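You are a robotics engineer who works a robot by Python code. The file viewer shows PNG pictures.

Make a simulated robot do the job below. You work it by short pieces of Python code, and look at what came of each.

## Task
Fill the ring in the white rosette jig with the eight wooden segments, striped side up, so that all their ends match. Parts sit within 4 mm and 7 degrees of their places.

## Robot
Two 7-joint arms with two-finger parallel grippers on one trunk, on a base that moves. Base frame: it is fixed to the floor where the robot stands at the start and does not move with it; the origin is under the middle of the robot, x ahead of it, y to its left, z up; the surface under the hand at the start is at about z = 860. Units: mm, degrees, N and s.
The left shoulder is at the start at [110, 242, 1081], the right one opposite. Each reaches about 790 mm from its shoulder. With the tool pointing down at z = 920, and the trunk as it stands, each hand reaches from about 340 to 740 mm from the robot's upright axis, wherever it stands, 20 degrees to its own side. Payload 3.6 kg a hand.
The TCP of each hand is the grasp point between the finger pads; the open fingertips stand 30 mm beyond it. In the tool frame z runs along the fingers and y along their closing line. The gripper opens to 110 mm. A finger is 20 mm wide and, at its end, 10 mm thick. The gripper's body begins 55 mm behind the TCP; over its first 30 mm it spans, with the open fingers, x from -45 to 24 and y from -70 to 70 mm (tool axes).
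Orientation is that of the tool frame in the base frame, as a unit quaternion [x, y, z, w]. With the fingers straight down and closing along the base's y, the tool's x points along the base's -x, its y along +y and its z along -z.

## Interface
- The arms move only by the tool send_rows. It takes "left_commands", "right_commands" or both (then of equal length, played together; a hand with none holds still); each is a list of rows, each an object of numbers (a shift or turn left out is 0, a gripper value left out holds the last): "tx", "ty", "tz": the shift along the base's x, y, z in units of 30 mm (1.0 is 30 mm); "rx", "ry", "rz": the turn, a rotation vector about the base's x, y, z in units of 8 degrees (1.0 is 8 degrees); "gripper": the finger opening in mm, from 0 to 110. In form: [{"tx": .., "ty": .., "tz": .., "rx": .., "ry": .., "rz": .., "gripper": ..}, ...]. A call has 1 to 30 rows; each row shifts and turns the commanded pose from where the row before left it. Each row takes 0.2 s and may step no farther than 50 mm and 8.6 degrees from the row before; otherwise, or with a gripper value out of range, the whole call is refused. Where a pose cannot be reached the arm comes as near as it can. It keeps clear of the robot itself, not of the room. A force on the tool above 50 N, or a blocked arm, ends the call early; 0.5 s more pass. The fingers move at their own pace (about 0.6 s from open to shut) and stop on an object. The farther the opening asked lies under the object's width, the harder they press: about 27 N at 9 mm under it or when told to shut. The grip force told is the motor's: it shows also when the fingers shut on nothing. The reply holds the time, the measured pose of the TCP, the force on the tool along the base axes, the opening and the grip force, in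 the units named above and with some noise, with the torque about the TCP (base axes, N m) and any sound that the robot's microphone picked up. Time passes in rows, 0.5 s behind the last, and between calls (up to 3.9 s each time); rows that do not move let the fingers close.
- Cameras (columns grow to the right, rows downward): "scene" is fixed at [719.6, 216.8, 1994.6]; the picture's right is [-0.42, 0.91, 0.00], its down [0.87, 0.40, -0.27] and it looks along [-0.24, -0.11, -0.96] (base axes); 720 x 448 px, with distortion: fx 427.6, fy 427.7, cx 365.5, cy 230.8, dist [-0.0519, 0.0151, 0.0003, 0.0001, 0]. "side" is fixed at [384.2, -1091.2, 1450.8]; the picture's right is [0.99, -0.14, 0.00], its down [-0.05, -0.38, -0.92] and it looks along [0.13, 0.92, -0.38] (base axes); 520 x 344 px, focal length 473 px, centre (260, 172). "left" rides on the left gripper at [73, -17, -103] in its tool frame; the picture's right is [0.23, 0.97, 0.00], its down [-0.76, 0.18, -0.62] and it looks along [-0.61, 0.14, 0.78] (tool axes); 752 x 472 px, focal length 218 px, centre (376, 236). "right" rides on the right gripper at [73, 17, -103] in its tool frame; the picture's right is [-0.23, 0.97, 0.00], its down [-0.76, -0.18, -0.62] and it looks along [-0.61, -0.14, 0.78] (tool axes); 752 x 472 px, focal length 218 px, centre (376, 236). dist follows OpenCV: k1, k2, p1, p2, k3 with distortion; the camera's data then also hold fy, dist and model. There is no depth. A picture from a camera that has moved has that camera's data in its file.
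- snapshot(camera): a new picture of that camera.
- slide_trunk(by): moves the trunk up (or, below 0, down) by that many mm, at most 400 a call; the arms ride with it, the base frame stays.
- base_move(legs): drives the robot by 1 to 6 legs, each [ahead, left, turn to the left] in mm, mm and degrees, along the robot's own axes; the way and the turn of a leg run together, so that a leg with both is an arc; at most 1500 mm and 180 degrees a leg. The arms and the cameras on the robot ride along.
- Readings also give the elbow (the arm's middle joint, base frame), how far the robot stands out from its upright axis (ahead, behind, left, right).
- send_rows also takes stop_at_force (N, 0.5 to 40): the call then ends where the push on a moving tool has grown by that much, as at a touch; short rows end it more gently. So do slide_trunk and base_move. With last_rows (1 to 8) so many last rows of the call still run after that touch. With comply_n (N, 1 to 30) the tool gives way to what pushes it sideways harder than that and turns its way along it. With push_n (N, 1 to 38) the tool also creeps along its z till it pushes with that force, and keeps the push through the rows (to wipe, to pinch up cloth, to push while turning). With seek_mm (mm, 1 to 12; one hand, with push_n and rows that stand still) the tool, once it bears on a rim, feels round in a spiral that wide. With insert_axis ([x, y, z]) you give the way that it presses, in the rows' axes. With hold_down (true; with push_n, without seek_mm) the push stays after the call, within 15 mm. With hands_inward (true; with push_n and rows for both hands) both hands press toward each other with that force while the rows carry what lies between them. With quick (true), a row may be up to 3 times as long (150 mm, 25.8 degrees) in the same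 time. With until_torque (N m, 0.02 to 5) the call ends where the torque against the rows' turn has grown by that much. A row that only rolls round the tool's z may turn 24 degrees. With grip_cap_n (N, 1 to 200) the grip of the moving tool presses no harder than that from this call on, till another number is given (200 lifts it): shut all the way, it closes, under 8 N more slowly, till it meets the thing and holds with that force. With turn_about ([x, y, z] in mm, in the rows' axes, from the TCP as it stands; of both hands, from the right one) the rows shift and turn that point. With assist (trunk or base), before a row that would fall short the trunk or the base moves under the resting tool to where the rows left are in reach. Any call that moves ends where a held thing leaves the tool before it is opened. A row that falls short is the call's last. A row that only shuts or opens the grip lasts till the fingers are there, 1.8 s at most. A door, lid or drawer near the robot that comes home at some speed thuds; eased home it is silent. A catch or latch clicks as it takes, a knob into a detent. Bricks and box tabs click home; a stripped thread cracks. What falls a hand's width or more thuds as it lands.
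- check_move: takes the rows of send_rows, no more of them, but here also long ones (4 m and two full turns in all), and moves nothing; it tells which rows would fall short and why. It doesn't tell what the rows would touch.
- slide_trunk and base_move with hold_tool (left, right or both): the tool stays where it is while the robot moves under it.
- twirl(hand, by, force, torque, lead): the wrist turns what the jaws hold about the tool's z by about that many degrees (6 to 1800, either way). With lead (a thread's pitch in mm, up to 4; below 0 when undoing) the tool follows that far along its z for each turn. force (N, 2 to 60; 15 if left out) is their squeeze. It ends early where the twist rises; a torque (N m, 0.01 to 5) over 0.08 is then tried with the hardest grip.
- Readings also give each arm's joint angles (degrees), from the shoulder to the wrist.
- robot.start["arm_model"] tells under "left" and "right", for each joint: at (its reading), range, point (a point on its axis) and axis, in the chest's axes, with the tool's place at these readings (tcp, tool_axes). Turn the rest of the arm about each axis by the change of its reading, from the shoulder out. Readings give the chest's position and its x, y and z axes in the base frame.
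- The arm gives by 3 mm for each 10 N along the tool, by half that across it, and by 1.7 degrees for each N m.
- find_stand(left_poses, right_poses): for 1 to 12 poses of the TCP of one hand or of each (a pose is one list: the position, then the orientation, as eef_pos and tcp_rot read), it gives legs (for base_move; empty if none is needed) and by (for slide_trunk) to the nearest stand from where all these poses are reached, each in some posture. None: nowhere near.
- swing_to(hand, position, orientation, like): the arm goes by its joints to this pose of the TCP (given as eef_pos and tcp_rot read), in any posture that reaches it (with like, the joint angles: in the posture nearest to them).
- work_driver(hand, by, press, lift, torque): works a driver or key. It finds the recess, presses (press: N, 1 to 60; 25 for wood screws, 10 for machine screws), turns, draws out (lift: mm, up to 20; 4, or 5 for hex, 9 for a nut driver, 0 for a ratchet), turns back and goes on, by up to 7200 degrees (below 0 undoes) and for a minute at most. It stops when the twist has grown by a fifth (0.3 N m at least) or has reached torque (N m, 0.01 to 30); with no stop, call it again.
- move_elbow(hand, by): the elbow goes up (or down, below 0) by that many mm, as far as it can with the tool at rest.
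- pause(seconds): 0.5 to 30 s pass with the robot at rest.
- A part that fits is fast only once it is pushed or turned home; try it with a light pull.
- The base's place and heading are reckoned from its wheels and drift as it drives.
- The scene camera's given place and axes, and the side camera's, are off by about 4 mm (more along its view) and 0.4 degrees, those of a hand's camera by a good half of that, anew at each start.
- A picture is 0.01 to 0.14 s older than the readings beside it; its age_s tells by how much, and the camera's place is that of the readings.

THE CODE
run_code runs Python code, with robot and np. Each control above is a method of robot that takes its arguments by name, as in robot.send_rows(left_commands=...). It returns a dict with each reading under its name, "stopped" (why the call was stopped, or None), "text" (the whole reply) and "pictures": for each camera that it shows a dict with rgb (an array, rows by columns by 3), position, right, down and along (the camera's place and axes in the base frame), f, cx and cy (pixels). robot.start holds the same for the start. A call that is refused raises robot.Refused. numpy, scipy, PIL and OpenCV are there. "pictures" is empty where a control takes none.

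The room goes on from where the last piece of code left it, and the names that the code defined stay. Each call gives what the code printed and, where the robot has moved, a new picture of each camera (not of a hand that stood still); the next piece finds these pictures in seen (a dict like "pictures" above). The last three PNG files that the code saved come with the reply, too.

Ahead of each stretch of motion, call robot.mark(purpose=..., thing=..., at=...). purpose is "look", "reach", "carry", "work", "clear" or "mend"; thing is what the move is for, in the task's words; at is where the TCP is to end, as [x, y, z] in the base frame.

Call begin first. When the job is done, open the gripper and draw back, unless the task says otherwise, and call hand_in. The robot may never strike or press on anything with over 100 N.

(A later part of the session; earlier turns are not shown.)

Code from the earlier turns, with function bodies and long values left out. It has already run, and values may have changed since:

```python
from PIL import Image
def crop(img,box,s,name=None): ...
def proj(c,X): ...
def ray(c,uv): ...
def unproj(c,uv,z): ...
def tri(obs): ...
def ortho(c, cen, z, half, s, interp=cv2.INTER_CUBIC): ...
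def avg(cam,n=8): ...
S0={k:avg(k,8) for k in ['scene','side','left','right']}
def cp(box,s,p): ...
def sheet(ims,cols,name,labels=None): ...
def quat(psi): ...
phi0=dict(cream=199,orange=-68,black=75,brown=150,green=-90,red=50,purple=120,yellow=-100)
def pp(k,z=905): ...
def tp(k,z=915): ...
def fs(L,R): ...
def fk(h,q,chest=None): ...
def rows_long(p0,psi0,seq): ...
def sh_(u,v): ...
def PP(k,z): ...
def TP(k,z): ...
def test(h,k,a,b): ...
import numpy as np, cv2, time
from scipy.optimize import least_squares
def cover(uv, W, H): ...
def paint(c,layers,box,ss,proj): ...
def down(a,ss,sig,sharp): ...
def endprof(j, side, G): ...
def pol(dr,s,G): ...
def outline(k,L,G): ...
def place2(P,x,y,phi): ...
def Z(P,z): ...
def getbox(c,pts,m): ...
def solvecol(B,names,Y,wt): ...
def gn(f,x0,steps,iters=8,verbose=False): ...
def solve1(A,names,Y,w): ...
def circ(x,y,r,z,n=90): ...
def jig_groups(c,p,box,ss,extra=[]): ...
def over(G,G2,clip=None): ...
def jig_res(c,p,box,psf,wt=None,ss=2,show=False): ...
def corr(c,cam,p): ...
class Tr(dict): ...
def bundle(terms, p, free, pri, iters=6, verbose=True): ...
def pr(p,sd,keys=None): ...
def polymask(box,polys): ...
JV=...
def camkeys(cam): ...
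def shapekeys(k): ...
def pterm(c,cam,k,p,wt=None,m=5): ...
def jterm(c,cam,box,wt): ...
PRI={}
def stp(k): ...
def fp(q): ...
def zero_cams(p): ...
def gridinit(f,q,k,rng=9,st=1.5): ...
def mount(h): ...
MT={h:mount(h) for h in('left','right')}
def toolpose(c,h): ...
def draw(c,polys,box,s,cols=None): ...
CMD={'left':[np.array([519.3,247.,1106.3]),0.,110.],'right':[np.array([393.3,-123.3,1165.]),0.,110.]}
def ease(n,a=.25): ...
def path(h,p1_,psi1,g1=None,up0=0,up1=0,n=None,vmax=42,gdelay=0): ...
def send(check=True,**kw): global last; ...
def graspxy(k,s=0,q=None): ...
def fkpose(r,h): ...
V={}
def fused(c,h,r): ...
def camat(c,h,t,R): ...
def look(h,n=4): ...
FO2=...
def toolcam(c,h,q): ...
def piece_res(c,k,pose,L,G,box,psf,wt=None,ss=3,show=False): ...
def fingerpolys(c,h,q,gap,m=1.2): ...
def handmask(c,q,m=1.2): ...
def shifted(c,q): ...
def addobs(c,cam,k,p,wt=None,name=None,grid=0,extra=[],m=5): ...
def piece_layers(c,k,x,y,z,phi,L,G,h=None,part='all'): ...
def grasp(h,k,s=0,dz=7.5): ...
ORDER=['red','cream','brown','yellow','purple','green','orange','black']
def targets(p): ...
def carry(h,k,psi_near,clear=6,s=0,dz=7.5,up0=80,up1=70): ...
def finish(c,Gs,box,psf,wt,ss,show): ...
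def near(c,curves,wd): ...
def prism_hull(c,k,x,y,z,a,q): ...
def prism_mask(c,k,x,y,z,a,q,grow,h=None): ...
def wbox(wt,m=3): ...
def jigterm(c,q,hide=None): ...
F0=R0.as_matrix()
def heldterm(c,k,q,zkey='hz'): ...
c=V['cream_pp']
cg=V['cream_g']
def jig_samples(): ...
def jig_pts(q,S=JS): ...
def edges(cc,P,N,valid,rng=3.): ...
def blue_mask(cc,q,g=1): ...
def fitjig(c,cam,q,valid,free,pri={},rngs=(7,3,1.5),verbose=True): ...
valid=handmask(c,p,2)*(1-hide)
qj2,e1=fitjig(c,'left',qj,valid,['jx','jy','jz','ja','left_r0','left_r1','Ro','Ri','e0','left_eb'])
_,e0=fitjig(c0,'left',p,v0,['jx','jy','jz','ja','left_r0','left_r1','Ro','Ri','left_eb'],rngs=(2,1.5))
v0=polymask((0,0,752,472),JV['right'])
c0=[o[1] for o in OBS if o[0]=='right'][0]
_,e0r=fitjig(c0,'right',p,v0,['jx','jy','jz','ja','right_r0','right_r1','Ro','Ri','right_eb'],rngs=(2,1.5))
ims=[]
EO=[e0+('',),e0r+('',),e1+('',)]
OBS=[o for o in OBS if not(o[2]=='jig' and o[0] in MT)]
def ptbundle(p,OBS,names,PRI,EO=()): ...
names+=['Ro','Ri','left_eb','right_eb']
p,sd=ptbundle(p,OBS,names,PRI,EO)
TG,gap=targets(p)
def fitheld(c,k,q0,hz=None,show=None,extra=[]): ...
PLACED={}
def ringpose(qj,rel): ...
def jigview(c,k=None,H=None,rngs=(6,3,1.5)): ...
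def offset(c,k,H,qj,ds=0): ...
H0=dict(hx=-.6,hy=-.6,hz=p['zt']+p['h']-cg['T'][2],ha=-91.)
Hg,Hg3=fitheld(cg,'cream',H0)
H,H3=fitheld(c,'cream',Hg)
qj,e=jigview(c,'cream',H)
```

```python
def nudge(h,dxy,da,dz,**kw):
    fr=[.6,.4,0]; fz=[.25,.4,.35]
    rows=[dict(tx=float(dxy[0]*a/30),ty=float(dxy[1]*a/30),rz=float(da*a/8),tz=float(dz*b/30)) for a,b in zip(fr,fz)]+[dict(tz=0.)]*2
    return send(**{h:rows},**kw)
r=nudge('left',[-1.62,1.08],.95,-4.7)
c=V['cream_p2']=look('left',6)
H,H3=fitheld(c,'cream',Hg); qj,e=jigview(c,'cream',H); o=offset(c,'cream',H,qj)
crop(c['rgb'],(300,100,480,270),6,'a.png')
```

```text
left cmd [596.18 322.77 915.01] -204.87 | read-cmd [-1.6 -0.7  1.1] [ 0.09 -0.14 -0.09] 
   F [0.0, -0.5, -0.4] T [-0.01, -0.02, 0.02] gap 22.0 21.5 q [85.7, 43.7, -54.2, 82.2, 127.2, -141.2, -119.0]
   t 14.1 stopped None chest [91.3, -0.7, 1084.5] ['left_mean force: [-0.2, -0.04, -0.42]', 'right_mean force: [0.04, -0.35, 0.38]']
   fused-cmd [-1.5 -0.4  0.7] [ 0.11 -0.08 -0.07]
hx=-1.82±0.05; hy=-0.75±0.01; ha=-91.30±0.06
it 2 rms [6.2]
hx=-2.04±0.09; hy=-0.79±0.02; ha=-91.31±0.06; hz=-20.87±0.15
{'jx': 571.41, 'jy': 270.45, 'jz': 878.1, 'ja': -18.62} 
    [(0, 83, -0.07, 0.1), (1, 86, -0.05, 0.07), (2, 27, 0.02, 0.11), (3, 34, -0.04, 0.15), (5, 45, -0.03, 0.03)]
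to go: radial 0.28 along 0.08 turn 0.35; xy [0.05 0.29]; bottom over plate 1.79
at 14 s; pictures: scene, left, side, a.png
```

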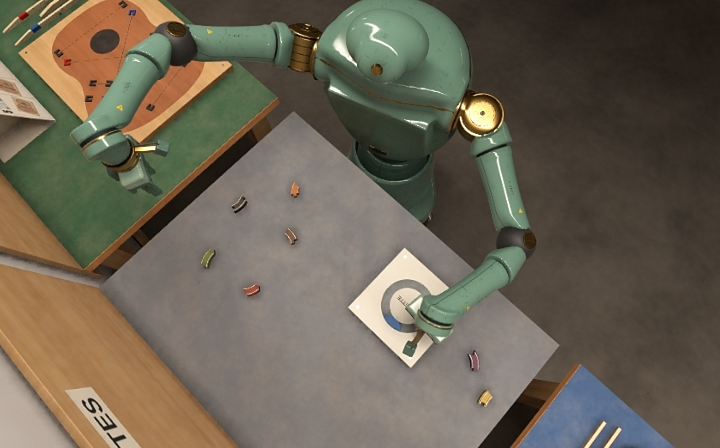

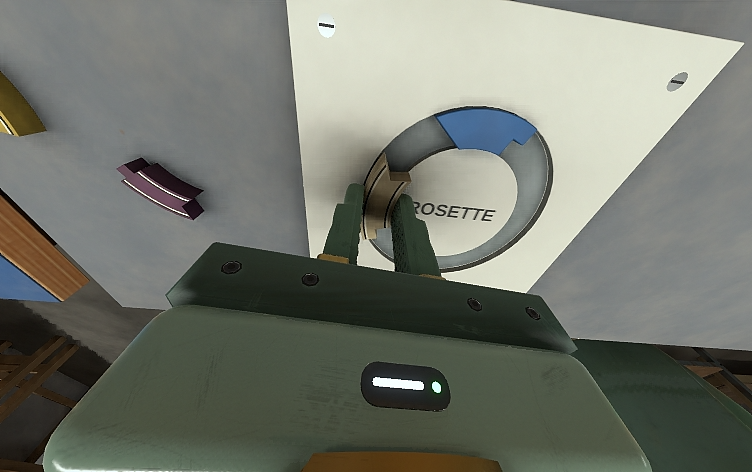

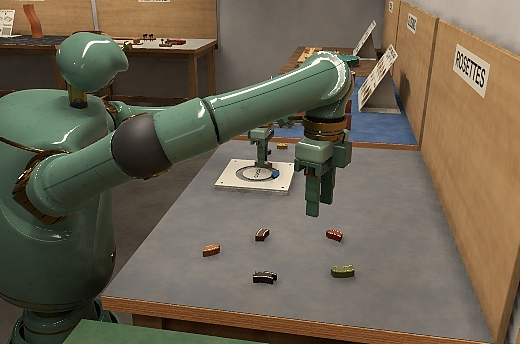

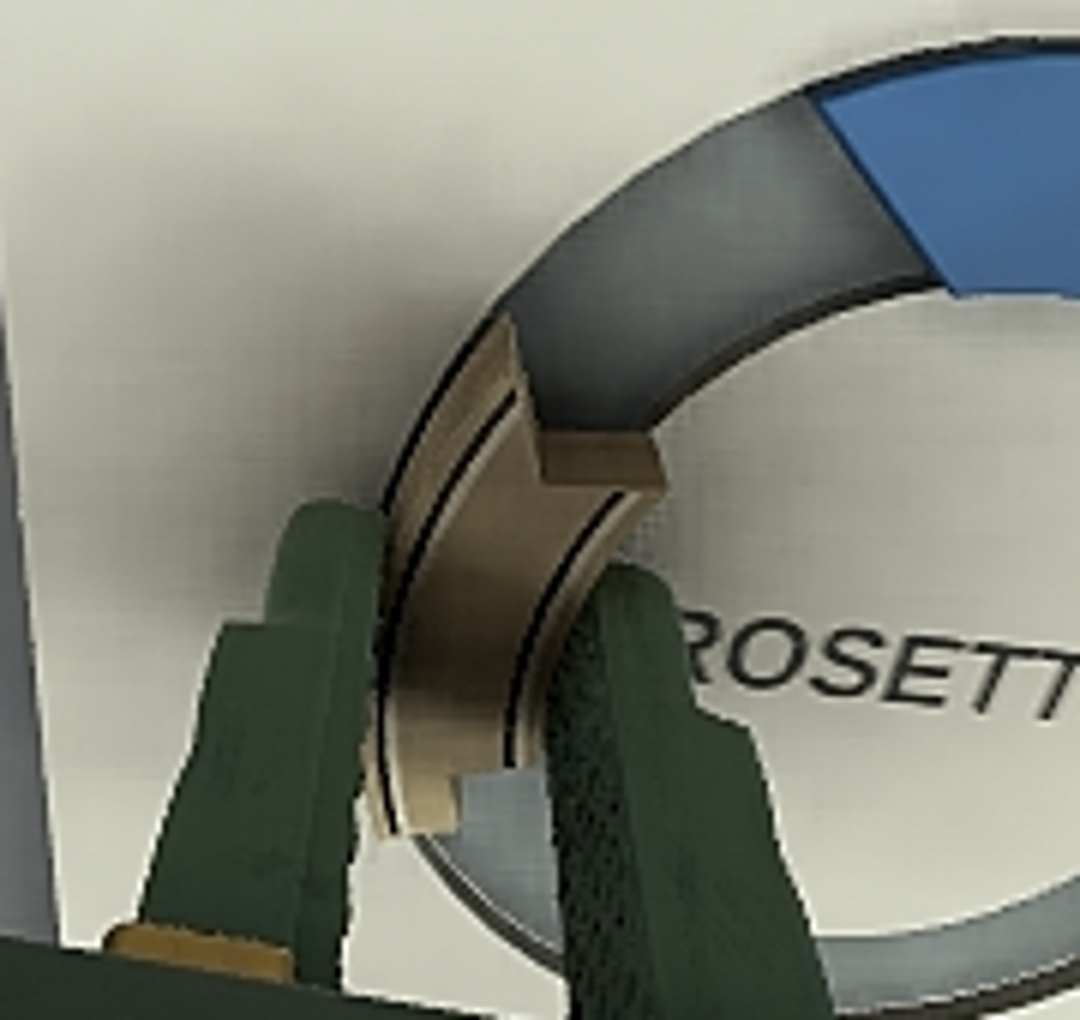

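```python
def insert(h,dxy,da,depth,F=5,first=.6):
    n=max(2,int(np.ceil((depth-first)/2.)))
    rows=[dict(tx=float(dxy[0]/30),ty=float(dxy[1]/30),rz=float(da/8),tz=-first/30)]+[dict(tz=float(-(depth-first)/n/30)) for _ in range(n)]+[dict(tz=0.)]*2
    r=send(**{h:rows},stop_at_force=F)
    if r and r['stopped']: CMD[h][0][2]=r[h+'_eef_pos'][2]
    return r
r=insert('left',o[0],.25,o[2]+5+.7)
c=V['cream_in']=look('left',6)
H,H3=fitheld(c,'cream',Hg); qj,e=jigview(c,'cream',H); o=offset(c,'cream',H,qj); offset(c,'cream',H3,qj)
crop(c['rgb'],(300,100,480,270),6,'a.png')
```

```text
left cmd [596.23 323.06 907.52] -204.62 | read-cmd [-1.7  0.9  1. ] [-0.05 -0.22  0.13] 
   F [0.1, 0.2, 2.7] T [0.0, -0.05, 0.01] gap 22.0 22.0 q [84.4, 43.7, -53.5, 82.5, 125.6, -140.1, -119.5]
   t 15.7 stopped None chest [91.1, -0.8, 1084.6] ['left_mean force: [0.79, 0.36, 2.75]', 'right_mean force: [-0.16, 0.03, -0.05]']
   fused-cmd [-1.9  0.1  0.6] [ 0.03 -0.26  0.17]
hx=-1.63±0.05; hy=-0.74±0.01; ha=-91.20±0.06
it 0 rms [6.2]
hx=-1.63±0.09; hy=-0.74±0.02; ha=-91.20±0.06; hz=-21.27±0.15
{'jx': 571.47, 'jy': 270.87, 'jz': 877.9, 'ja': -18.66} 
    [(0, 80, -0.1, 0.12), (1, 85, -0.03, 0.07), (2, 24, 0.01, 0.15), (3, 34, -0.0, 0.13), (5, 42, -0.08, 0.04)]
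to go: radial 0.14 along -0.53 turn -0.29; xy [ 0.54 -0.11]; bottom over plate -5.59
to go: radial 0.14 along -0.53 turn -0.29; xy [ 0.54 -0.11]; bottom over plate -5.59
at 16 s; pictures: scene, left, side, a.png
```

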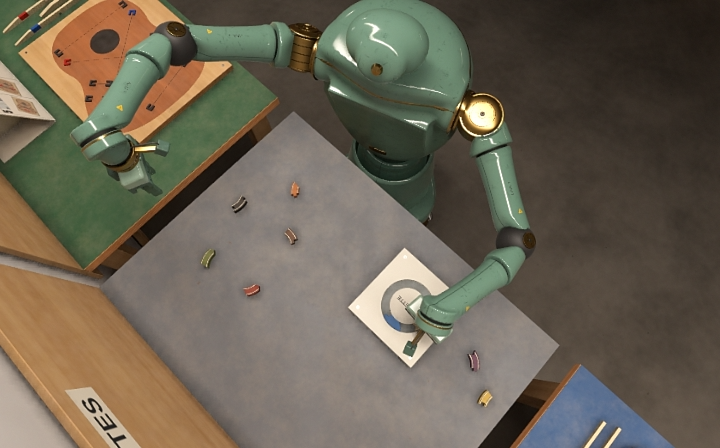

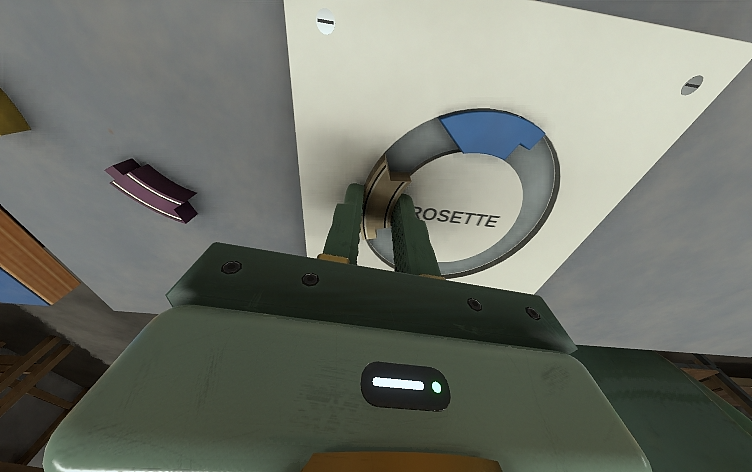

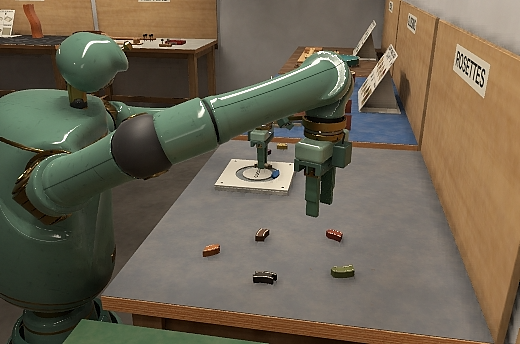

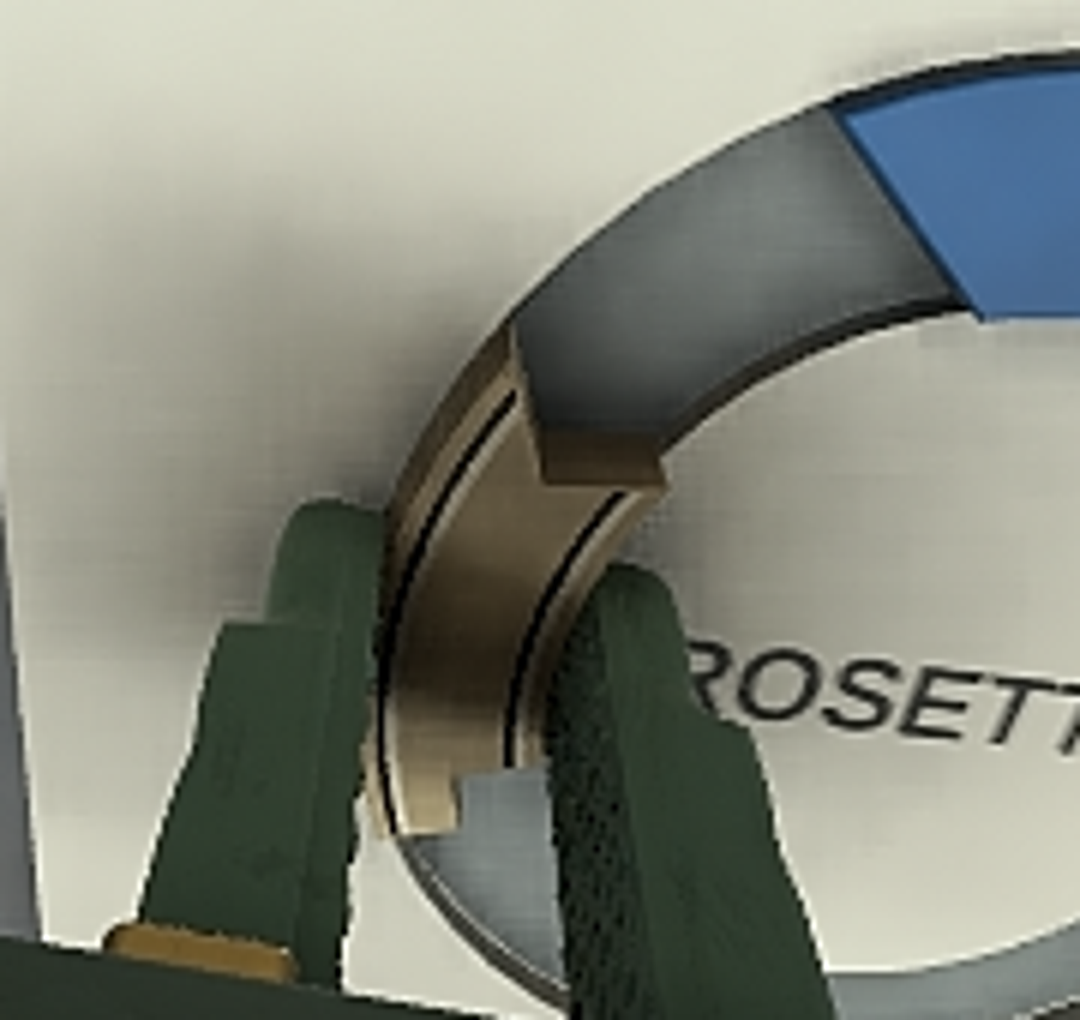

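```python
EO.append(e+('',)); c['id']='left_cream_in'
def release_rows(): return [dict(gripper=36.),dict(tz=.05)]
tgt=[CMD['left'][0][0]-20,CMD['left'][0][1]+10,1020.]
robot.mark(purpose='clear',thing='cream wooden segment',at=[float(v) for v in tgt])
r=send(left=[dict(gripper=36.)]+path('left',tgt,-195,up0=70,vmax=25))
c=V['cream_up']=look('left',8)
p['gd']=5.2
def nominal(k):
    a=np.radians(TG[k]); return (p['Rm']*np.cos(a),p['Rm']*np.sin(a),TG[k])
PLACED['cream']=nominal('cream')
qj,e=jigview(c); EO.append(e+('',)); c['id']='left_cream_up'
Image.fromarray(ortho(corr(c,'left',p),(qj['jx'],qj['jy']),qj['jz']+9.4,85,6)).save('a.png')
```

```text
left cmd [ 576.23  333.06 1020.  ] -195.0 | read-cmd [-1.4 -0.4 -1.3] [-0.01 -0.11 -0.06] 
   F [-1.4, 0.6, 0.2] T [0.01, 0.0, 0.02] gap 35.6 0.0 q [109.8, 49.1, -73.4, 82.8, 147.2, -143.4, -104.3]
   t 17.9 stopped None chest [91.3, -0.7, 1084.4] []
   fused-cmd [-2.1 -1.4 -0.9] [ 0.04 -0.1  -0.07]
{'jx': 571.9, 'jy': 270.15, 'jz': 877.17, 'ja': -18.56} 
    [(0, 98, -0.04, 0.13), (1, 119, -0.02, 0.08), (2, 33, 0.02, 0.1), (3, 39, 0.01, 0.12), (4, 17, 0.07, 0.08), (5, 53, -0.06, 0.04)]
at 18 s; pictures: scene, left, side, a.png
```

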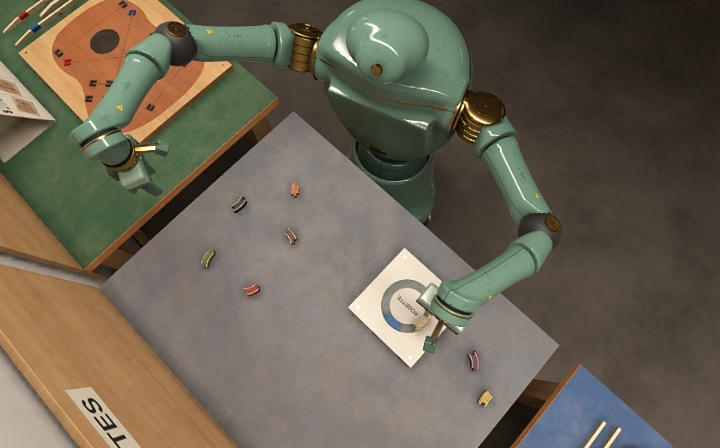

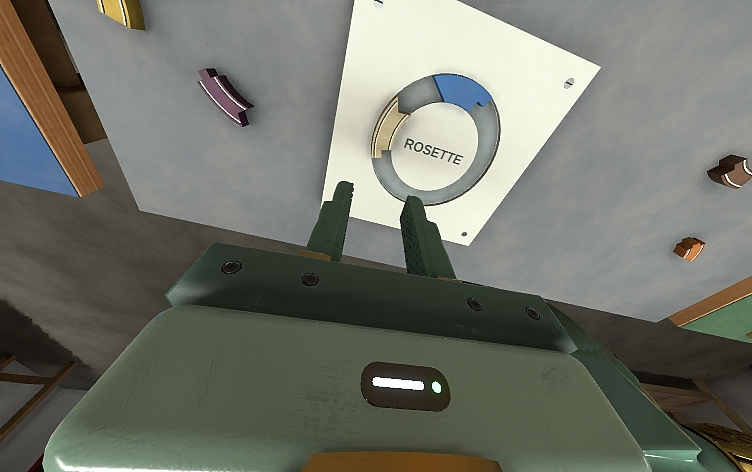

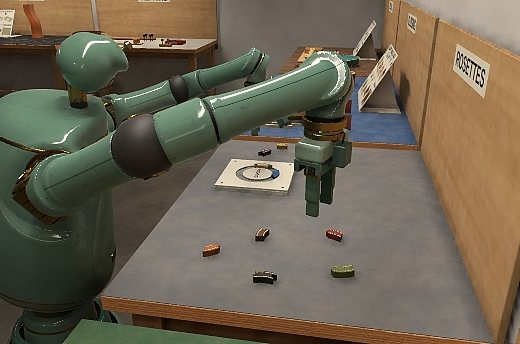

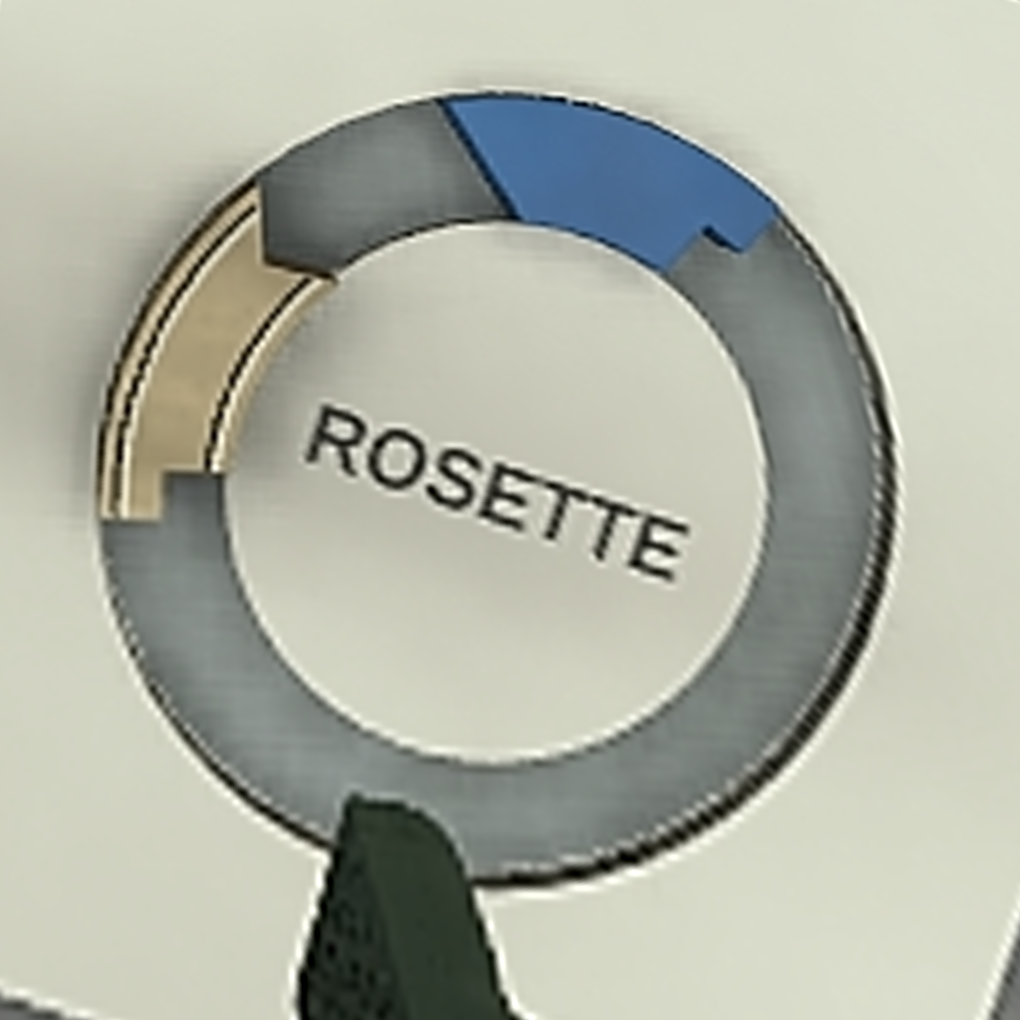

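```python
for k in('purple','orange'): addobs(c,'left',k,p,handmask(c,p),None,3,['L_'+k])
p,sd=ptbundle(p,OBS,names,PRI,EO); pr(p,sd,camkeys('left')+camkeys('right')+['jx','jy','jz','ja','half','Ro','Ri','zt','fw','fg','left_eb','right_eb'])
def ring_res(c,q,prisms,box,psf,wt,ss=2,show=False):
    # prisms: (name,x,y,ztop,angle,zbottom)
    x,y,z=q['jx'],q['jy'],q['jz']; one=lambda P:paint(c,[(P,'f')],box,ss,proj)['f']; d=q['gd']
    o=one(circ(x,y,q['Ro'],z)); i=one(circ(x,y,q['Ri'],z)); ob=one(circ(x,y,q['Ro'],z-d)); ib=one(circ(x,y,q['Ri'],z-d))
    G={'plate':1-o,'disc':i,'floor':np.clip(np.minimum(o,ob)-np.maximum(i,ib),0,1),'wo':o-np.minimum(o,ob),'wi':np.maximum(i,ib)-i}
    prisms=sorted(prisms,key=lambda s:-np.hypot(s[1]-c['position'][0],s[2]-c['position'][1]))
    lv=[z-30]+sorted({z}|{s[3] for s in prisms}); lo=[];up=[]
    for a,b in zip(lv[:-1],lv[1:]):
        S_=[];T_=[]
        for k,px,py,zt,an,zb in prisms:
            if zt<b-1e-6 or zb>=b: continue
            lay,_=piece_layers(c,k,px,py,b,an,q['L_'+k],{**q,'w':q['wb']} if k=='blue' else q,h=b-max(a,zb))
            S_+=[l for l in lay if '_s' in l[1]]
            if abs(zt-b)<1e-6: T_+=[l for l in lay if '_s' not in l[1]]
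        (lo if b<=z else up).extend(S_+T_)
    G=over(G,paint(c,lo,box,ss,proj),np.clip(o-i,0,1)); G=over(G,paint(c,up,box,ss,proj))
    return finish(c,G,box,psf,wt,ss,show)
def prism_of(q,k):
    # place in the ring: k_r radial offset, k_s arc position from the jig's axis, k_t turn
    a=q['ja']+np.degrees(q[k+'_s']/q['Rm']); r_=q['Rm']+q[k+'_r']; zb=q['jz']-q['gd']
    return (k,q['jx']+r_*np.cos(np.radians(a)),q['jy']+r_*np.sin(np.radians(a)),q['jz']+q['hb'] if k=='blue' else zb+q['h']+q.get(k+'_z',0),a+q[k+'_t'],zb)
CYC=['blue']+ORDER
def nbrs(k): i=CYC.index(k); return [n for n in(CYC[i-1],CYC[(i+1)%9]) if n=='blue' or n in PLACED]
def ringterm(c,qj,k,hide=None):
    h=c['h']; cc=corr(c,h,p); J={n:qj[n] for n in('jx','jy','jz','ja')}; q={**p,**J}; s=prism_of(q,k)
    wt=prism_mask(cc,*s[:5],q,3,s[3]-s[5])*handmask(c,p,1.5)
    if hide is not None: wt=wt*(1-hide)
    box=wbox(wt); w=wt[box[1]:box[3],box[0]:box[2]]; ks=[k]+nbrs(k)
    f=lambda s,show=False:ring_res(cc,{**s,**J},[prism_of({**s,**J},n) for n in ks],box,(s[h+'_sig'],s[h+'_shp']),w,2,show)
    return f,set(shapekeys(k)+[k+'_r',k+'_s',k+'_t',k+'_z','hb','wb','gd'])
p.update(blue_r=0.,blue_s=0.,blue_t=0.)
for k in ORDER: p.update({k+'_r':0.,k+'_t':0.,k+'_z':0.,k+'_s':np.radians(TG[k])*p['Rm']})
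print('nominal',{k:round(p[k+'_s'],2) for k in ORDER})
qj,_=jigview(c); PL=PLACED.pop('cream')
Tb=[ringterm(V[n],jigview(V[n],'cream',H)[0],'blue') for n in('cream_pp','cream_in')]+[ringterm(c,qj,'blue')]
c0=EO[0][0]; c0['h']='left'; c0['gap']=110; Tb.append(ringterm(c0,jigview(c0)[0],'blue')); PLACED['cream']=PL
q,sd=bundle(Tb,p,{k:.05 for k in['blue_s','L_blue','wb','hb','a_sl','a_step','g','gd']},{},10); pr(q,sd); qb=q
T=ringterm(c,qj,'cream'); q,sd=bundle([T],p,{k:.05 for k in['cream_s','cream_r','cream_t']},{},10); pr(q,sd); qc=q
q,sd=bundle([T],q,{k:.05 for k in['cream_s','cream_r','cream_t','L_cream','a_v','a_step']},{},10); pr(q,sd)
sheet([cv2.resize(f(s,True),(1200,330),interpolation=cv2.INTER_NEAREST) for (f,_),s in[(Tb[0],qb),(Tb[2],qb),(Tb[3],qb),(T,q)]],1,'a.png')
```

```text
it 3 rms [5.6]
purple_x=629.56±0.03; purple_y=481.63±0.02; purple_a=120.35±0.07; L_purple=39.69±0.08
it 0 rms [4.0]
orange_x=408.61±0.06; orange_y=-146.41±0.04; orange_a=-67.11±0.14; L_orange=32.05±0.13
[0.2, 0.9, 0.3, 1.1, 0.9, 0.5, 0.3, 1.0, 0.3, 0.2, 0.7, 0.5, 0.8, 0.4, 0.4, 0.5, 0.2, 0.3, 0.6, 0.8, 0.2, 0.4, 0.3, 0.5, 0.4, 0.8, 0.3, 0.3, 0.3, 0.1, 0.9, 1.9, 1.1, 0.2, 0.2, 0.3, 0.3, 0.3, 0.7]
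left_t0=-0.34±0.16; left_t1=0.56±0.19; left_t2=-2.47±0.44; left_r0=0.05±0.04; left_r1=-0.22±0.04; left_r2=-0.18±0.05; right_t0=1.64±0.26; right_t1=0.88±0.27; right_t2=-1.43±0.48; right_r0=-0.06±0.07; right_r1=0.02±0.07; right_r2=0.10±0.06; jx=571.85±0.19; jy=270.25±0.18; jz=877.67±0.44; ja=-18.56±0.05; half=109.77±0.08; Ro=69.31±0.06; Ri=46.68±0.05; zt=860.33±0.47; fw=9.65±0.11; fg=1.05±0.16; left_eb=0.08±0.03; right_eb=0.20±0.02
nominal {'red': np.float64(41.26), 'cream': np.float64(83.75), 'brown': np.float64(126.68), 'yellow': np.float64(162.17), 'purple': np.float64(198.83), 'green': np.float64(243.87), 'orange': np.float64(284.75), 'black': np.float64(321.69)}
{'jx': 571.95, 'jy': 270.18, 'jz': 877.17, 'ja': -18.54} 
    [(0, 98, -0.01, 0.13), (1, 119, -0.0, 0.08), (2, 33, 0.02, 0.08), (3, 39, 0.01, 0.12), (4, 17, 0.04, 0.08), (5, 53, -0.04, 0.03)]
{'jx': 571.82, 'jy': 270.13, 'jz': 877.87, 'ja': -18.55} 
    [(0, 82, -0.06, 0.12), (1, 85, 0.0, 0.08), (2, 31, 0.03, 0.15), (3, 34, -0.03, 0.14), (5, 46, -0.06, 0.06)]
{'jx': 571.52, 'jy': 270.81, 'jz': 877.91, 'ja': -18.64} 
    [(0, 80, -0.07, 0.12), (1, 85, -0.02, 0.08), (2, 24, -0.0, 0.12), (3, 34, -0.03, 0.13), (5, 42, -0.03, 0.04)]
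{'jx': 572.41, 'jy': 270.0, 'jz': 878.38, 'ja': -18.55} 
    [(0, 149, 0.07, 0.1), (1, 156, 0.05, 0.09), (2, 50, -0.03, 0.06), (3, 53, 0.05, 0.03), (4, 53, -0.01, 0.05), (5, 41, 0.04, 0.08)]
it 8 rms [4.4, 4.6, 4.6, 7.6]
blue_s=0.21±0.03; L_blue=42.66±0.05; wb=10.55±0.01; hb=5.67±0.04; a_sl=5.44±0.03; a_step=3.94±0.04; g=0.60±0.04; gd=6.20±0.15
it 3 rms [6.1]
cream_s=83.87±0.04; cream_r=-0.18±0.01; cream_t=0.29±0.04
it 2 rms [6.0]
cream_s=83.90±0.04; cream_r=-0.18±0.01; cream_t=0.28±0.04; L_cream=46.15±0.08; a_v=3.53±0.07; a_step=4.14±0.06
at 18 s; pictures: a.png
```

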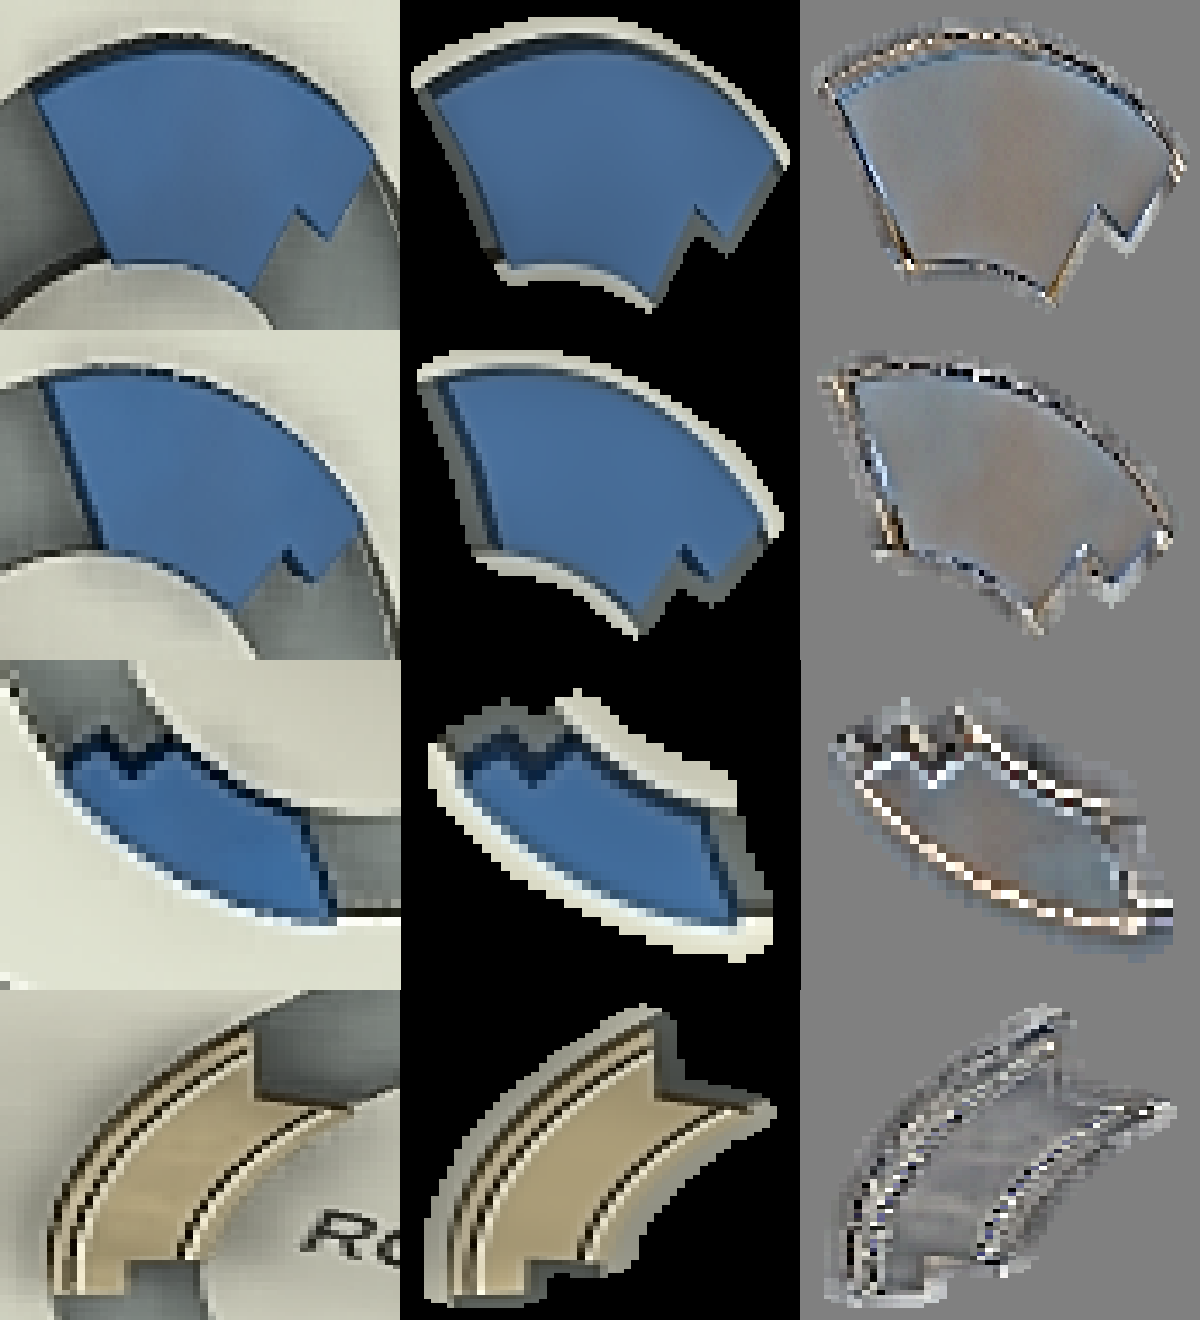

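```python
p.update(blue_s=.1,L_blue=42.85,wb=10.6,hb=5.7,a_sl=5.42,gd=5.7,g=.8,**{k:qc[k] for k in['cream_s','cream_r','cream_t']})
TG,gap=targets(p); print(gap)
robot.mark(purpose='reach',thing='red wooden segment',at=[float(p['red_x']),float(p['red_y']),898.])
r=robot.base_move(legs=[[103,261,0]]); last=r
print(r['text'])
```

```text
1.019416424046224
time_s: 20.5
left_eef_pos: [678.3, 598.0, 1019.1]
left_tcp_rot: [0.991, -0.132, 0.001, -0.001]
left_ft_force: [0.4, -0.1, -0.1]
left_torque: [-0.01, 0.0, -0.01]
left_finger_gap: 35.6
left_gripper_force: 0.1
left_joint angles: [109.8, 49.1, -73.4, 82.7, 147.2, -143.5, -104.4]
left_elbow: [436.7, 724.1, 1106.4]
right_eef_pos: [691.1, -120.0, 1111.3]
right_tcp_rot: [0.341, 0.94, 0.003, -0.001]
right_ft_force: [0.2, 0.5, 0.0]
right_torque: [0.01, -0.02, -0.01]
right_finger_gap: 45.7
right_gripper_force: 0.1
right_joint angles: [143.5, 42.4, -118.0, 61.8, -111.8, 129.2, -171.4]
right_elbow: [414.6, -170.2, 1223.2]
trunk travel left (down, up): [-198.0, 565.0]
robot x, y, heading: [104.1, 266.2, -0.1]
stands out: [676.0, 318.0, 531.0, 506.0]
chest position: [196.9, 266.5, 1083.9]
chest axes: [[0.967, -0.0013, -0.2547], [0.0012, 1.0, -0.0002], [0.2547, -0.0001, 0.967]]
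at 20 s; pictures: scene, right, left, side
```

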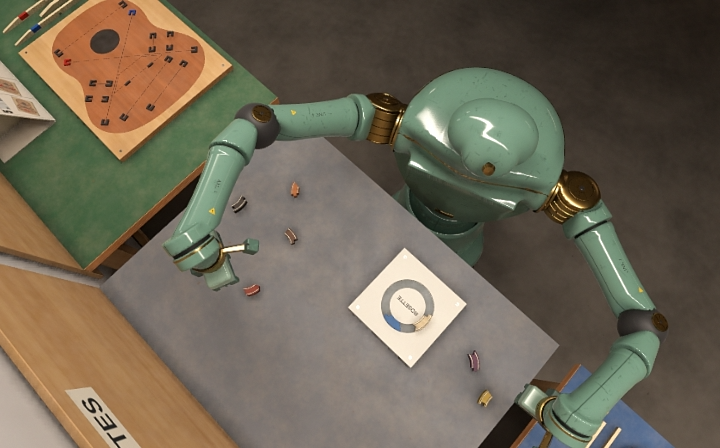

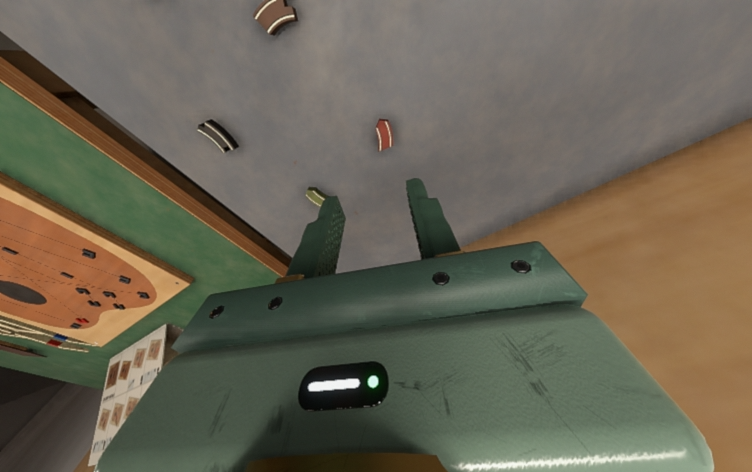

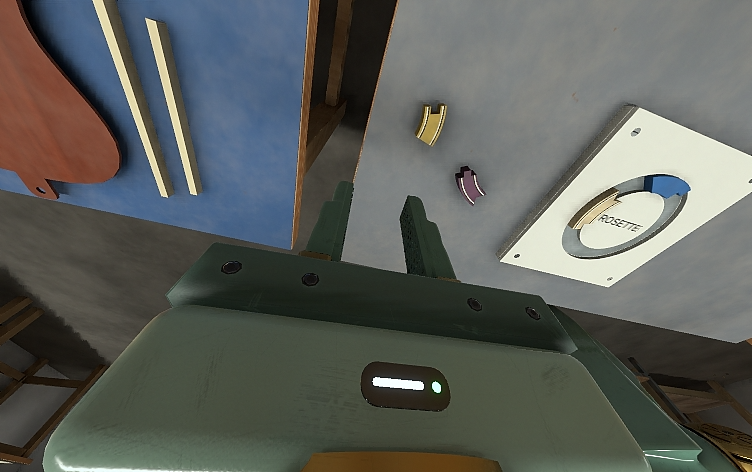

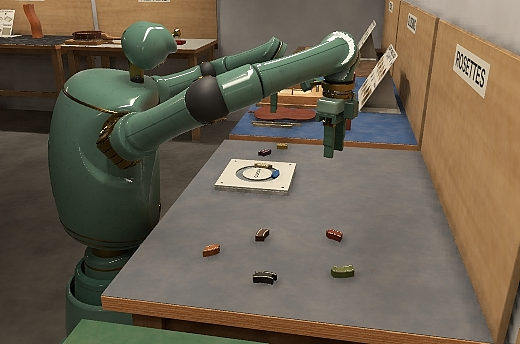

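```python
for h in CMD: CMD[h][0]=CMD[h][0]+[105.,265.,0]
pA=dict(p); OBS_A=list(OBS); EO_A=list(EO); OBS=[]; EO=[]
cl=V['B_left']=look('left',8); cr=V['B_right']=look('right',8); cl['id']='left_B'; cr['id']='right_B'
A=[];B=[];ims=[]
for c_,k in[(cl,'yellow'),(cl,'purple'),(cr,'red'),(cr,'black'),(cr,'brown')]:
    q,im=addobs(c_,c_['h'],k,p,handmask(c_,p),None,9,['L_'+k]+(['a_tab','wt'] if k in('yellow','purple','black') else [])); ims.append(cv2.resize(im,(720,300)))
    A.append([p[k+'_x'],p[k+'_y']]);B.append([q[k+'_x'],q[k+'_y']])
A=np.array(A);B=np.array(B); print(B-A)
s=least_squares(lambda x:(place2(A,*x)-B).ravel(),[0,0,0]); print(s.x,s.fun.round(2)); DR=s.x
sheet(ims,2,'a.png')
```

```text
fused-cmd [-2.3 -0.1 -1. ] [ 0.1  -0.06 -0.22]
   fused-cmd [-3.5  0.7  0.3] [ 0.22 -0.04  0.1 ]
it 2 rms [4.3]
yellow_x=701.09±0.03; yellow_y=541.49±0.01; yellow_a=-105.48±0.06; L_yellow=31.38±0.06; a_tab=3.53±0.03; wt=4.24±0.04
it 2 rms [3.9]
purple_x=630.12±0.05; purple_y=486.09±0.03; purple_a=120.68±0.07; L_purple=40.46±0.12; a_tab=3.57±0.04; wt=4.45±0.05
it 1 rms [2.8]
red_x=708.54±0.07; red_y=-116.40±0.06; red_a=49.37±0.14; L_red=36.66±0.18
it 2 rms [2.6]
black_x=511.71±0.05; black_y=-264.53±0.04; black_a=73.66±0.09; L_black=40.03±0.10; a_tab=3.03±0.09; wt=3.51±0.16
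it 0 rms [3.0]
brown_x=531.78±0.03; brown_y=-90.41±0.04; brown_a=150.85±0.07; L_brown=37.79±0.10
[[1.2742552  3.05209617]
 [1.21820038 3.14427252]
 [0.30030616 2.72786916]
 [0.85198443 3.07204807]
 [1.08493792 2.83312372]]
[ 0.87130631  3.39109732 -0.03956704] [-0.03 -0.14 -0.01 -0.19  0.49  0.17 -0.17 -0.03 -0.28  0.19]
at 20 s; pictures: a.png
```

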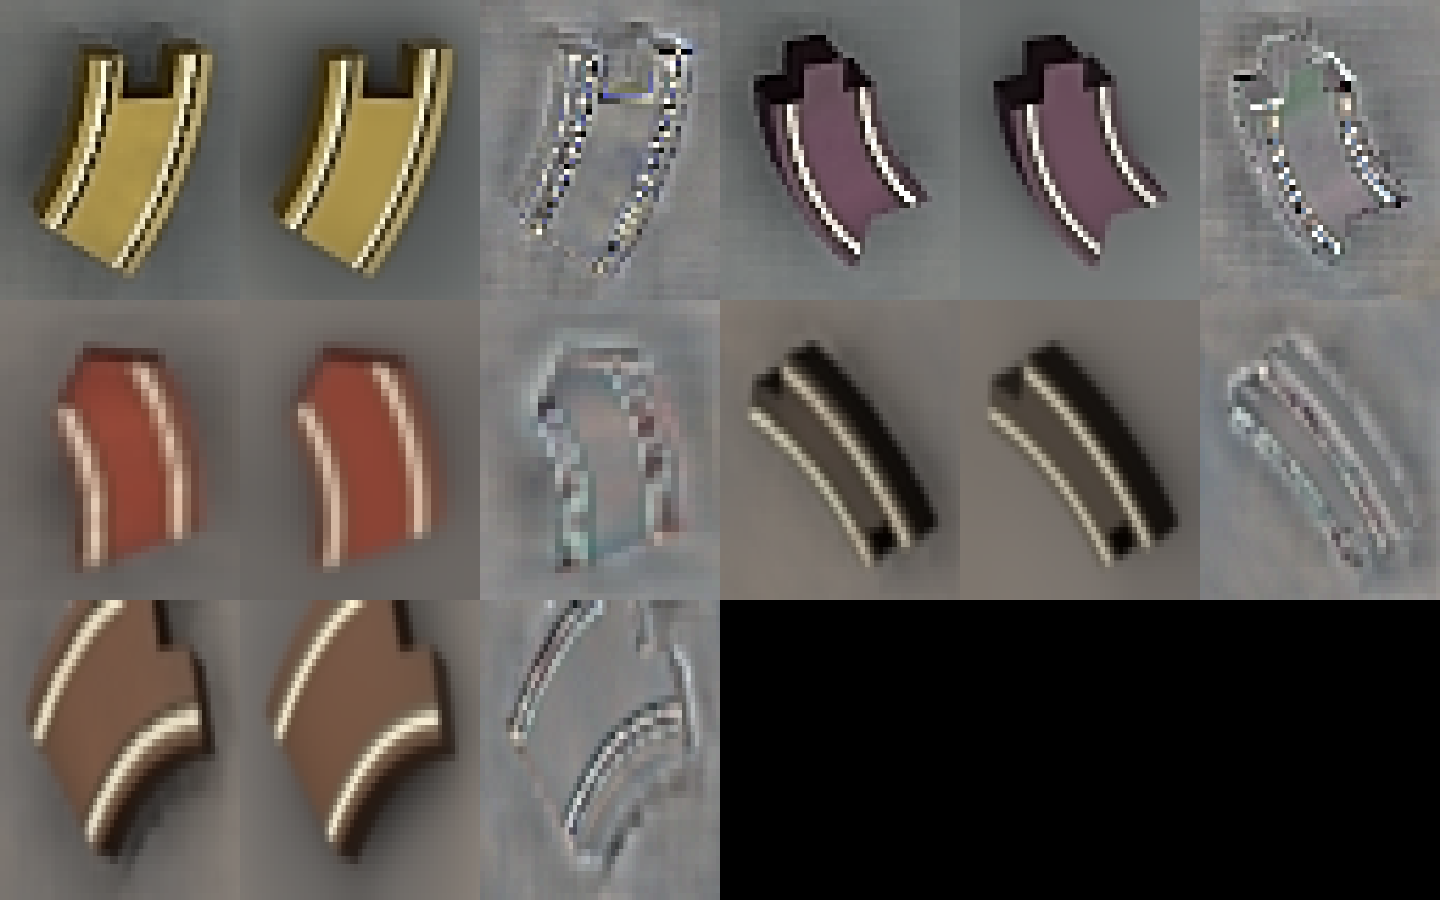

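```python
for k in phi0:
    p[k+'_x'],p[k+'_y']=place2(np.array([[p[k+'_x'],p[k+'_y']]]),*DR)[0]; p[k+'_a']+=DR[2]
p['jx'],p['jy']=place2(np.array([[p['jx'],p['jy']]]),*DR)[0]; p['ja']+=DR[2]
p.update(a_tab=3.52,wt=4.35,L_yellow=31.3,L_purple=40.2)
CMD['right'][0]+=[-2.2,.8,0]; CMD['left'][0]+=[-1,.5,0]
GS={'red':-1.5,'brown':-1.,'black':0.,'orange':1.2,'green':0.,'purple':1.,'yellow':1.5}
xy,a=graspxy('red',GS['red']); tgt=[*xy,925.]
r=send(right=path('right',tgt,a-90,up1=50,vmax=30))
def pregrasp(h,k,extra=[]):
    c=V[k+'_pre']=look(h,8)
    q,im=addobs(c,h,k,p,handmask(c,p),h+'_'+k+'_pre',3,['L_'+k,'w']+extra); Image.fromarray(im).save('a.png')
    print('   shift',[round(float(q[k+s]-p[k+s]),2) for s in('_x','_y','_a')])
    for s in('_x','_y','_a'): p[k+s]=q[k+s]
    return c,q
c,q=pregrasp('right','red',['a_v','a_sl','right_sig','right_shp'])
crop(c['rgb'],(282,120,462,270),6,'b.png')
```

```text
right cmd [ 709.81 -117.6   925.  ] -42.49 | read-cmd [-2.3 -1.5  0.9] [ 0.21 -0.08  0.03] 
   F [0.0, 0.0, 0.1] T [0.03, 0.02, -0.02] gap 45.7 0.1 q [120.8, 50.1, -110.0, 73.9, -110.1, 103.3, -148.5]
   t 22.5 stopped None chest [196.6, 266.0, 1083.9] []
   fused-cmd [-2.3 -0.9  0.3] [ 0.22 -0.09  0.11]
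it 2 rms [1.9]
red_x=709.07±0.04; red_y=-116.31±0.03; red_a=49.38±0.06; L_red=36.93±0.10; w=10.43±0.05; a_v=3.65±0.06; a_sl=5.45±0.13; right_sig=0.88±0.02; right_shp=0.96±0.18
   shift [0.04, -0.08, 0.39]
at 23 s; pictures: scene, right, side, a.png, b.png
```

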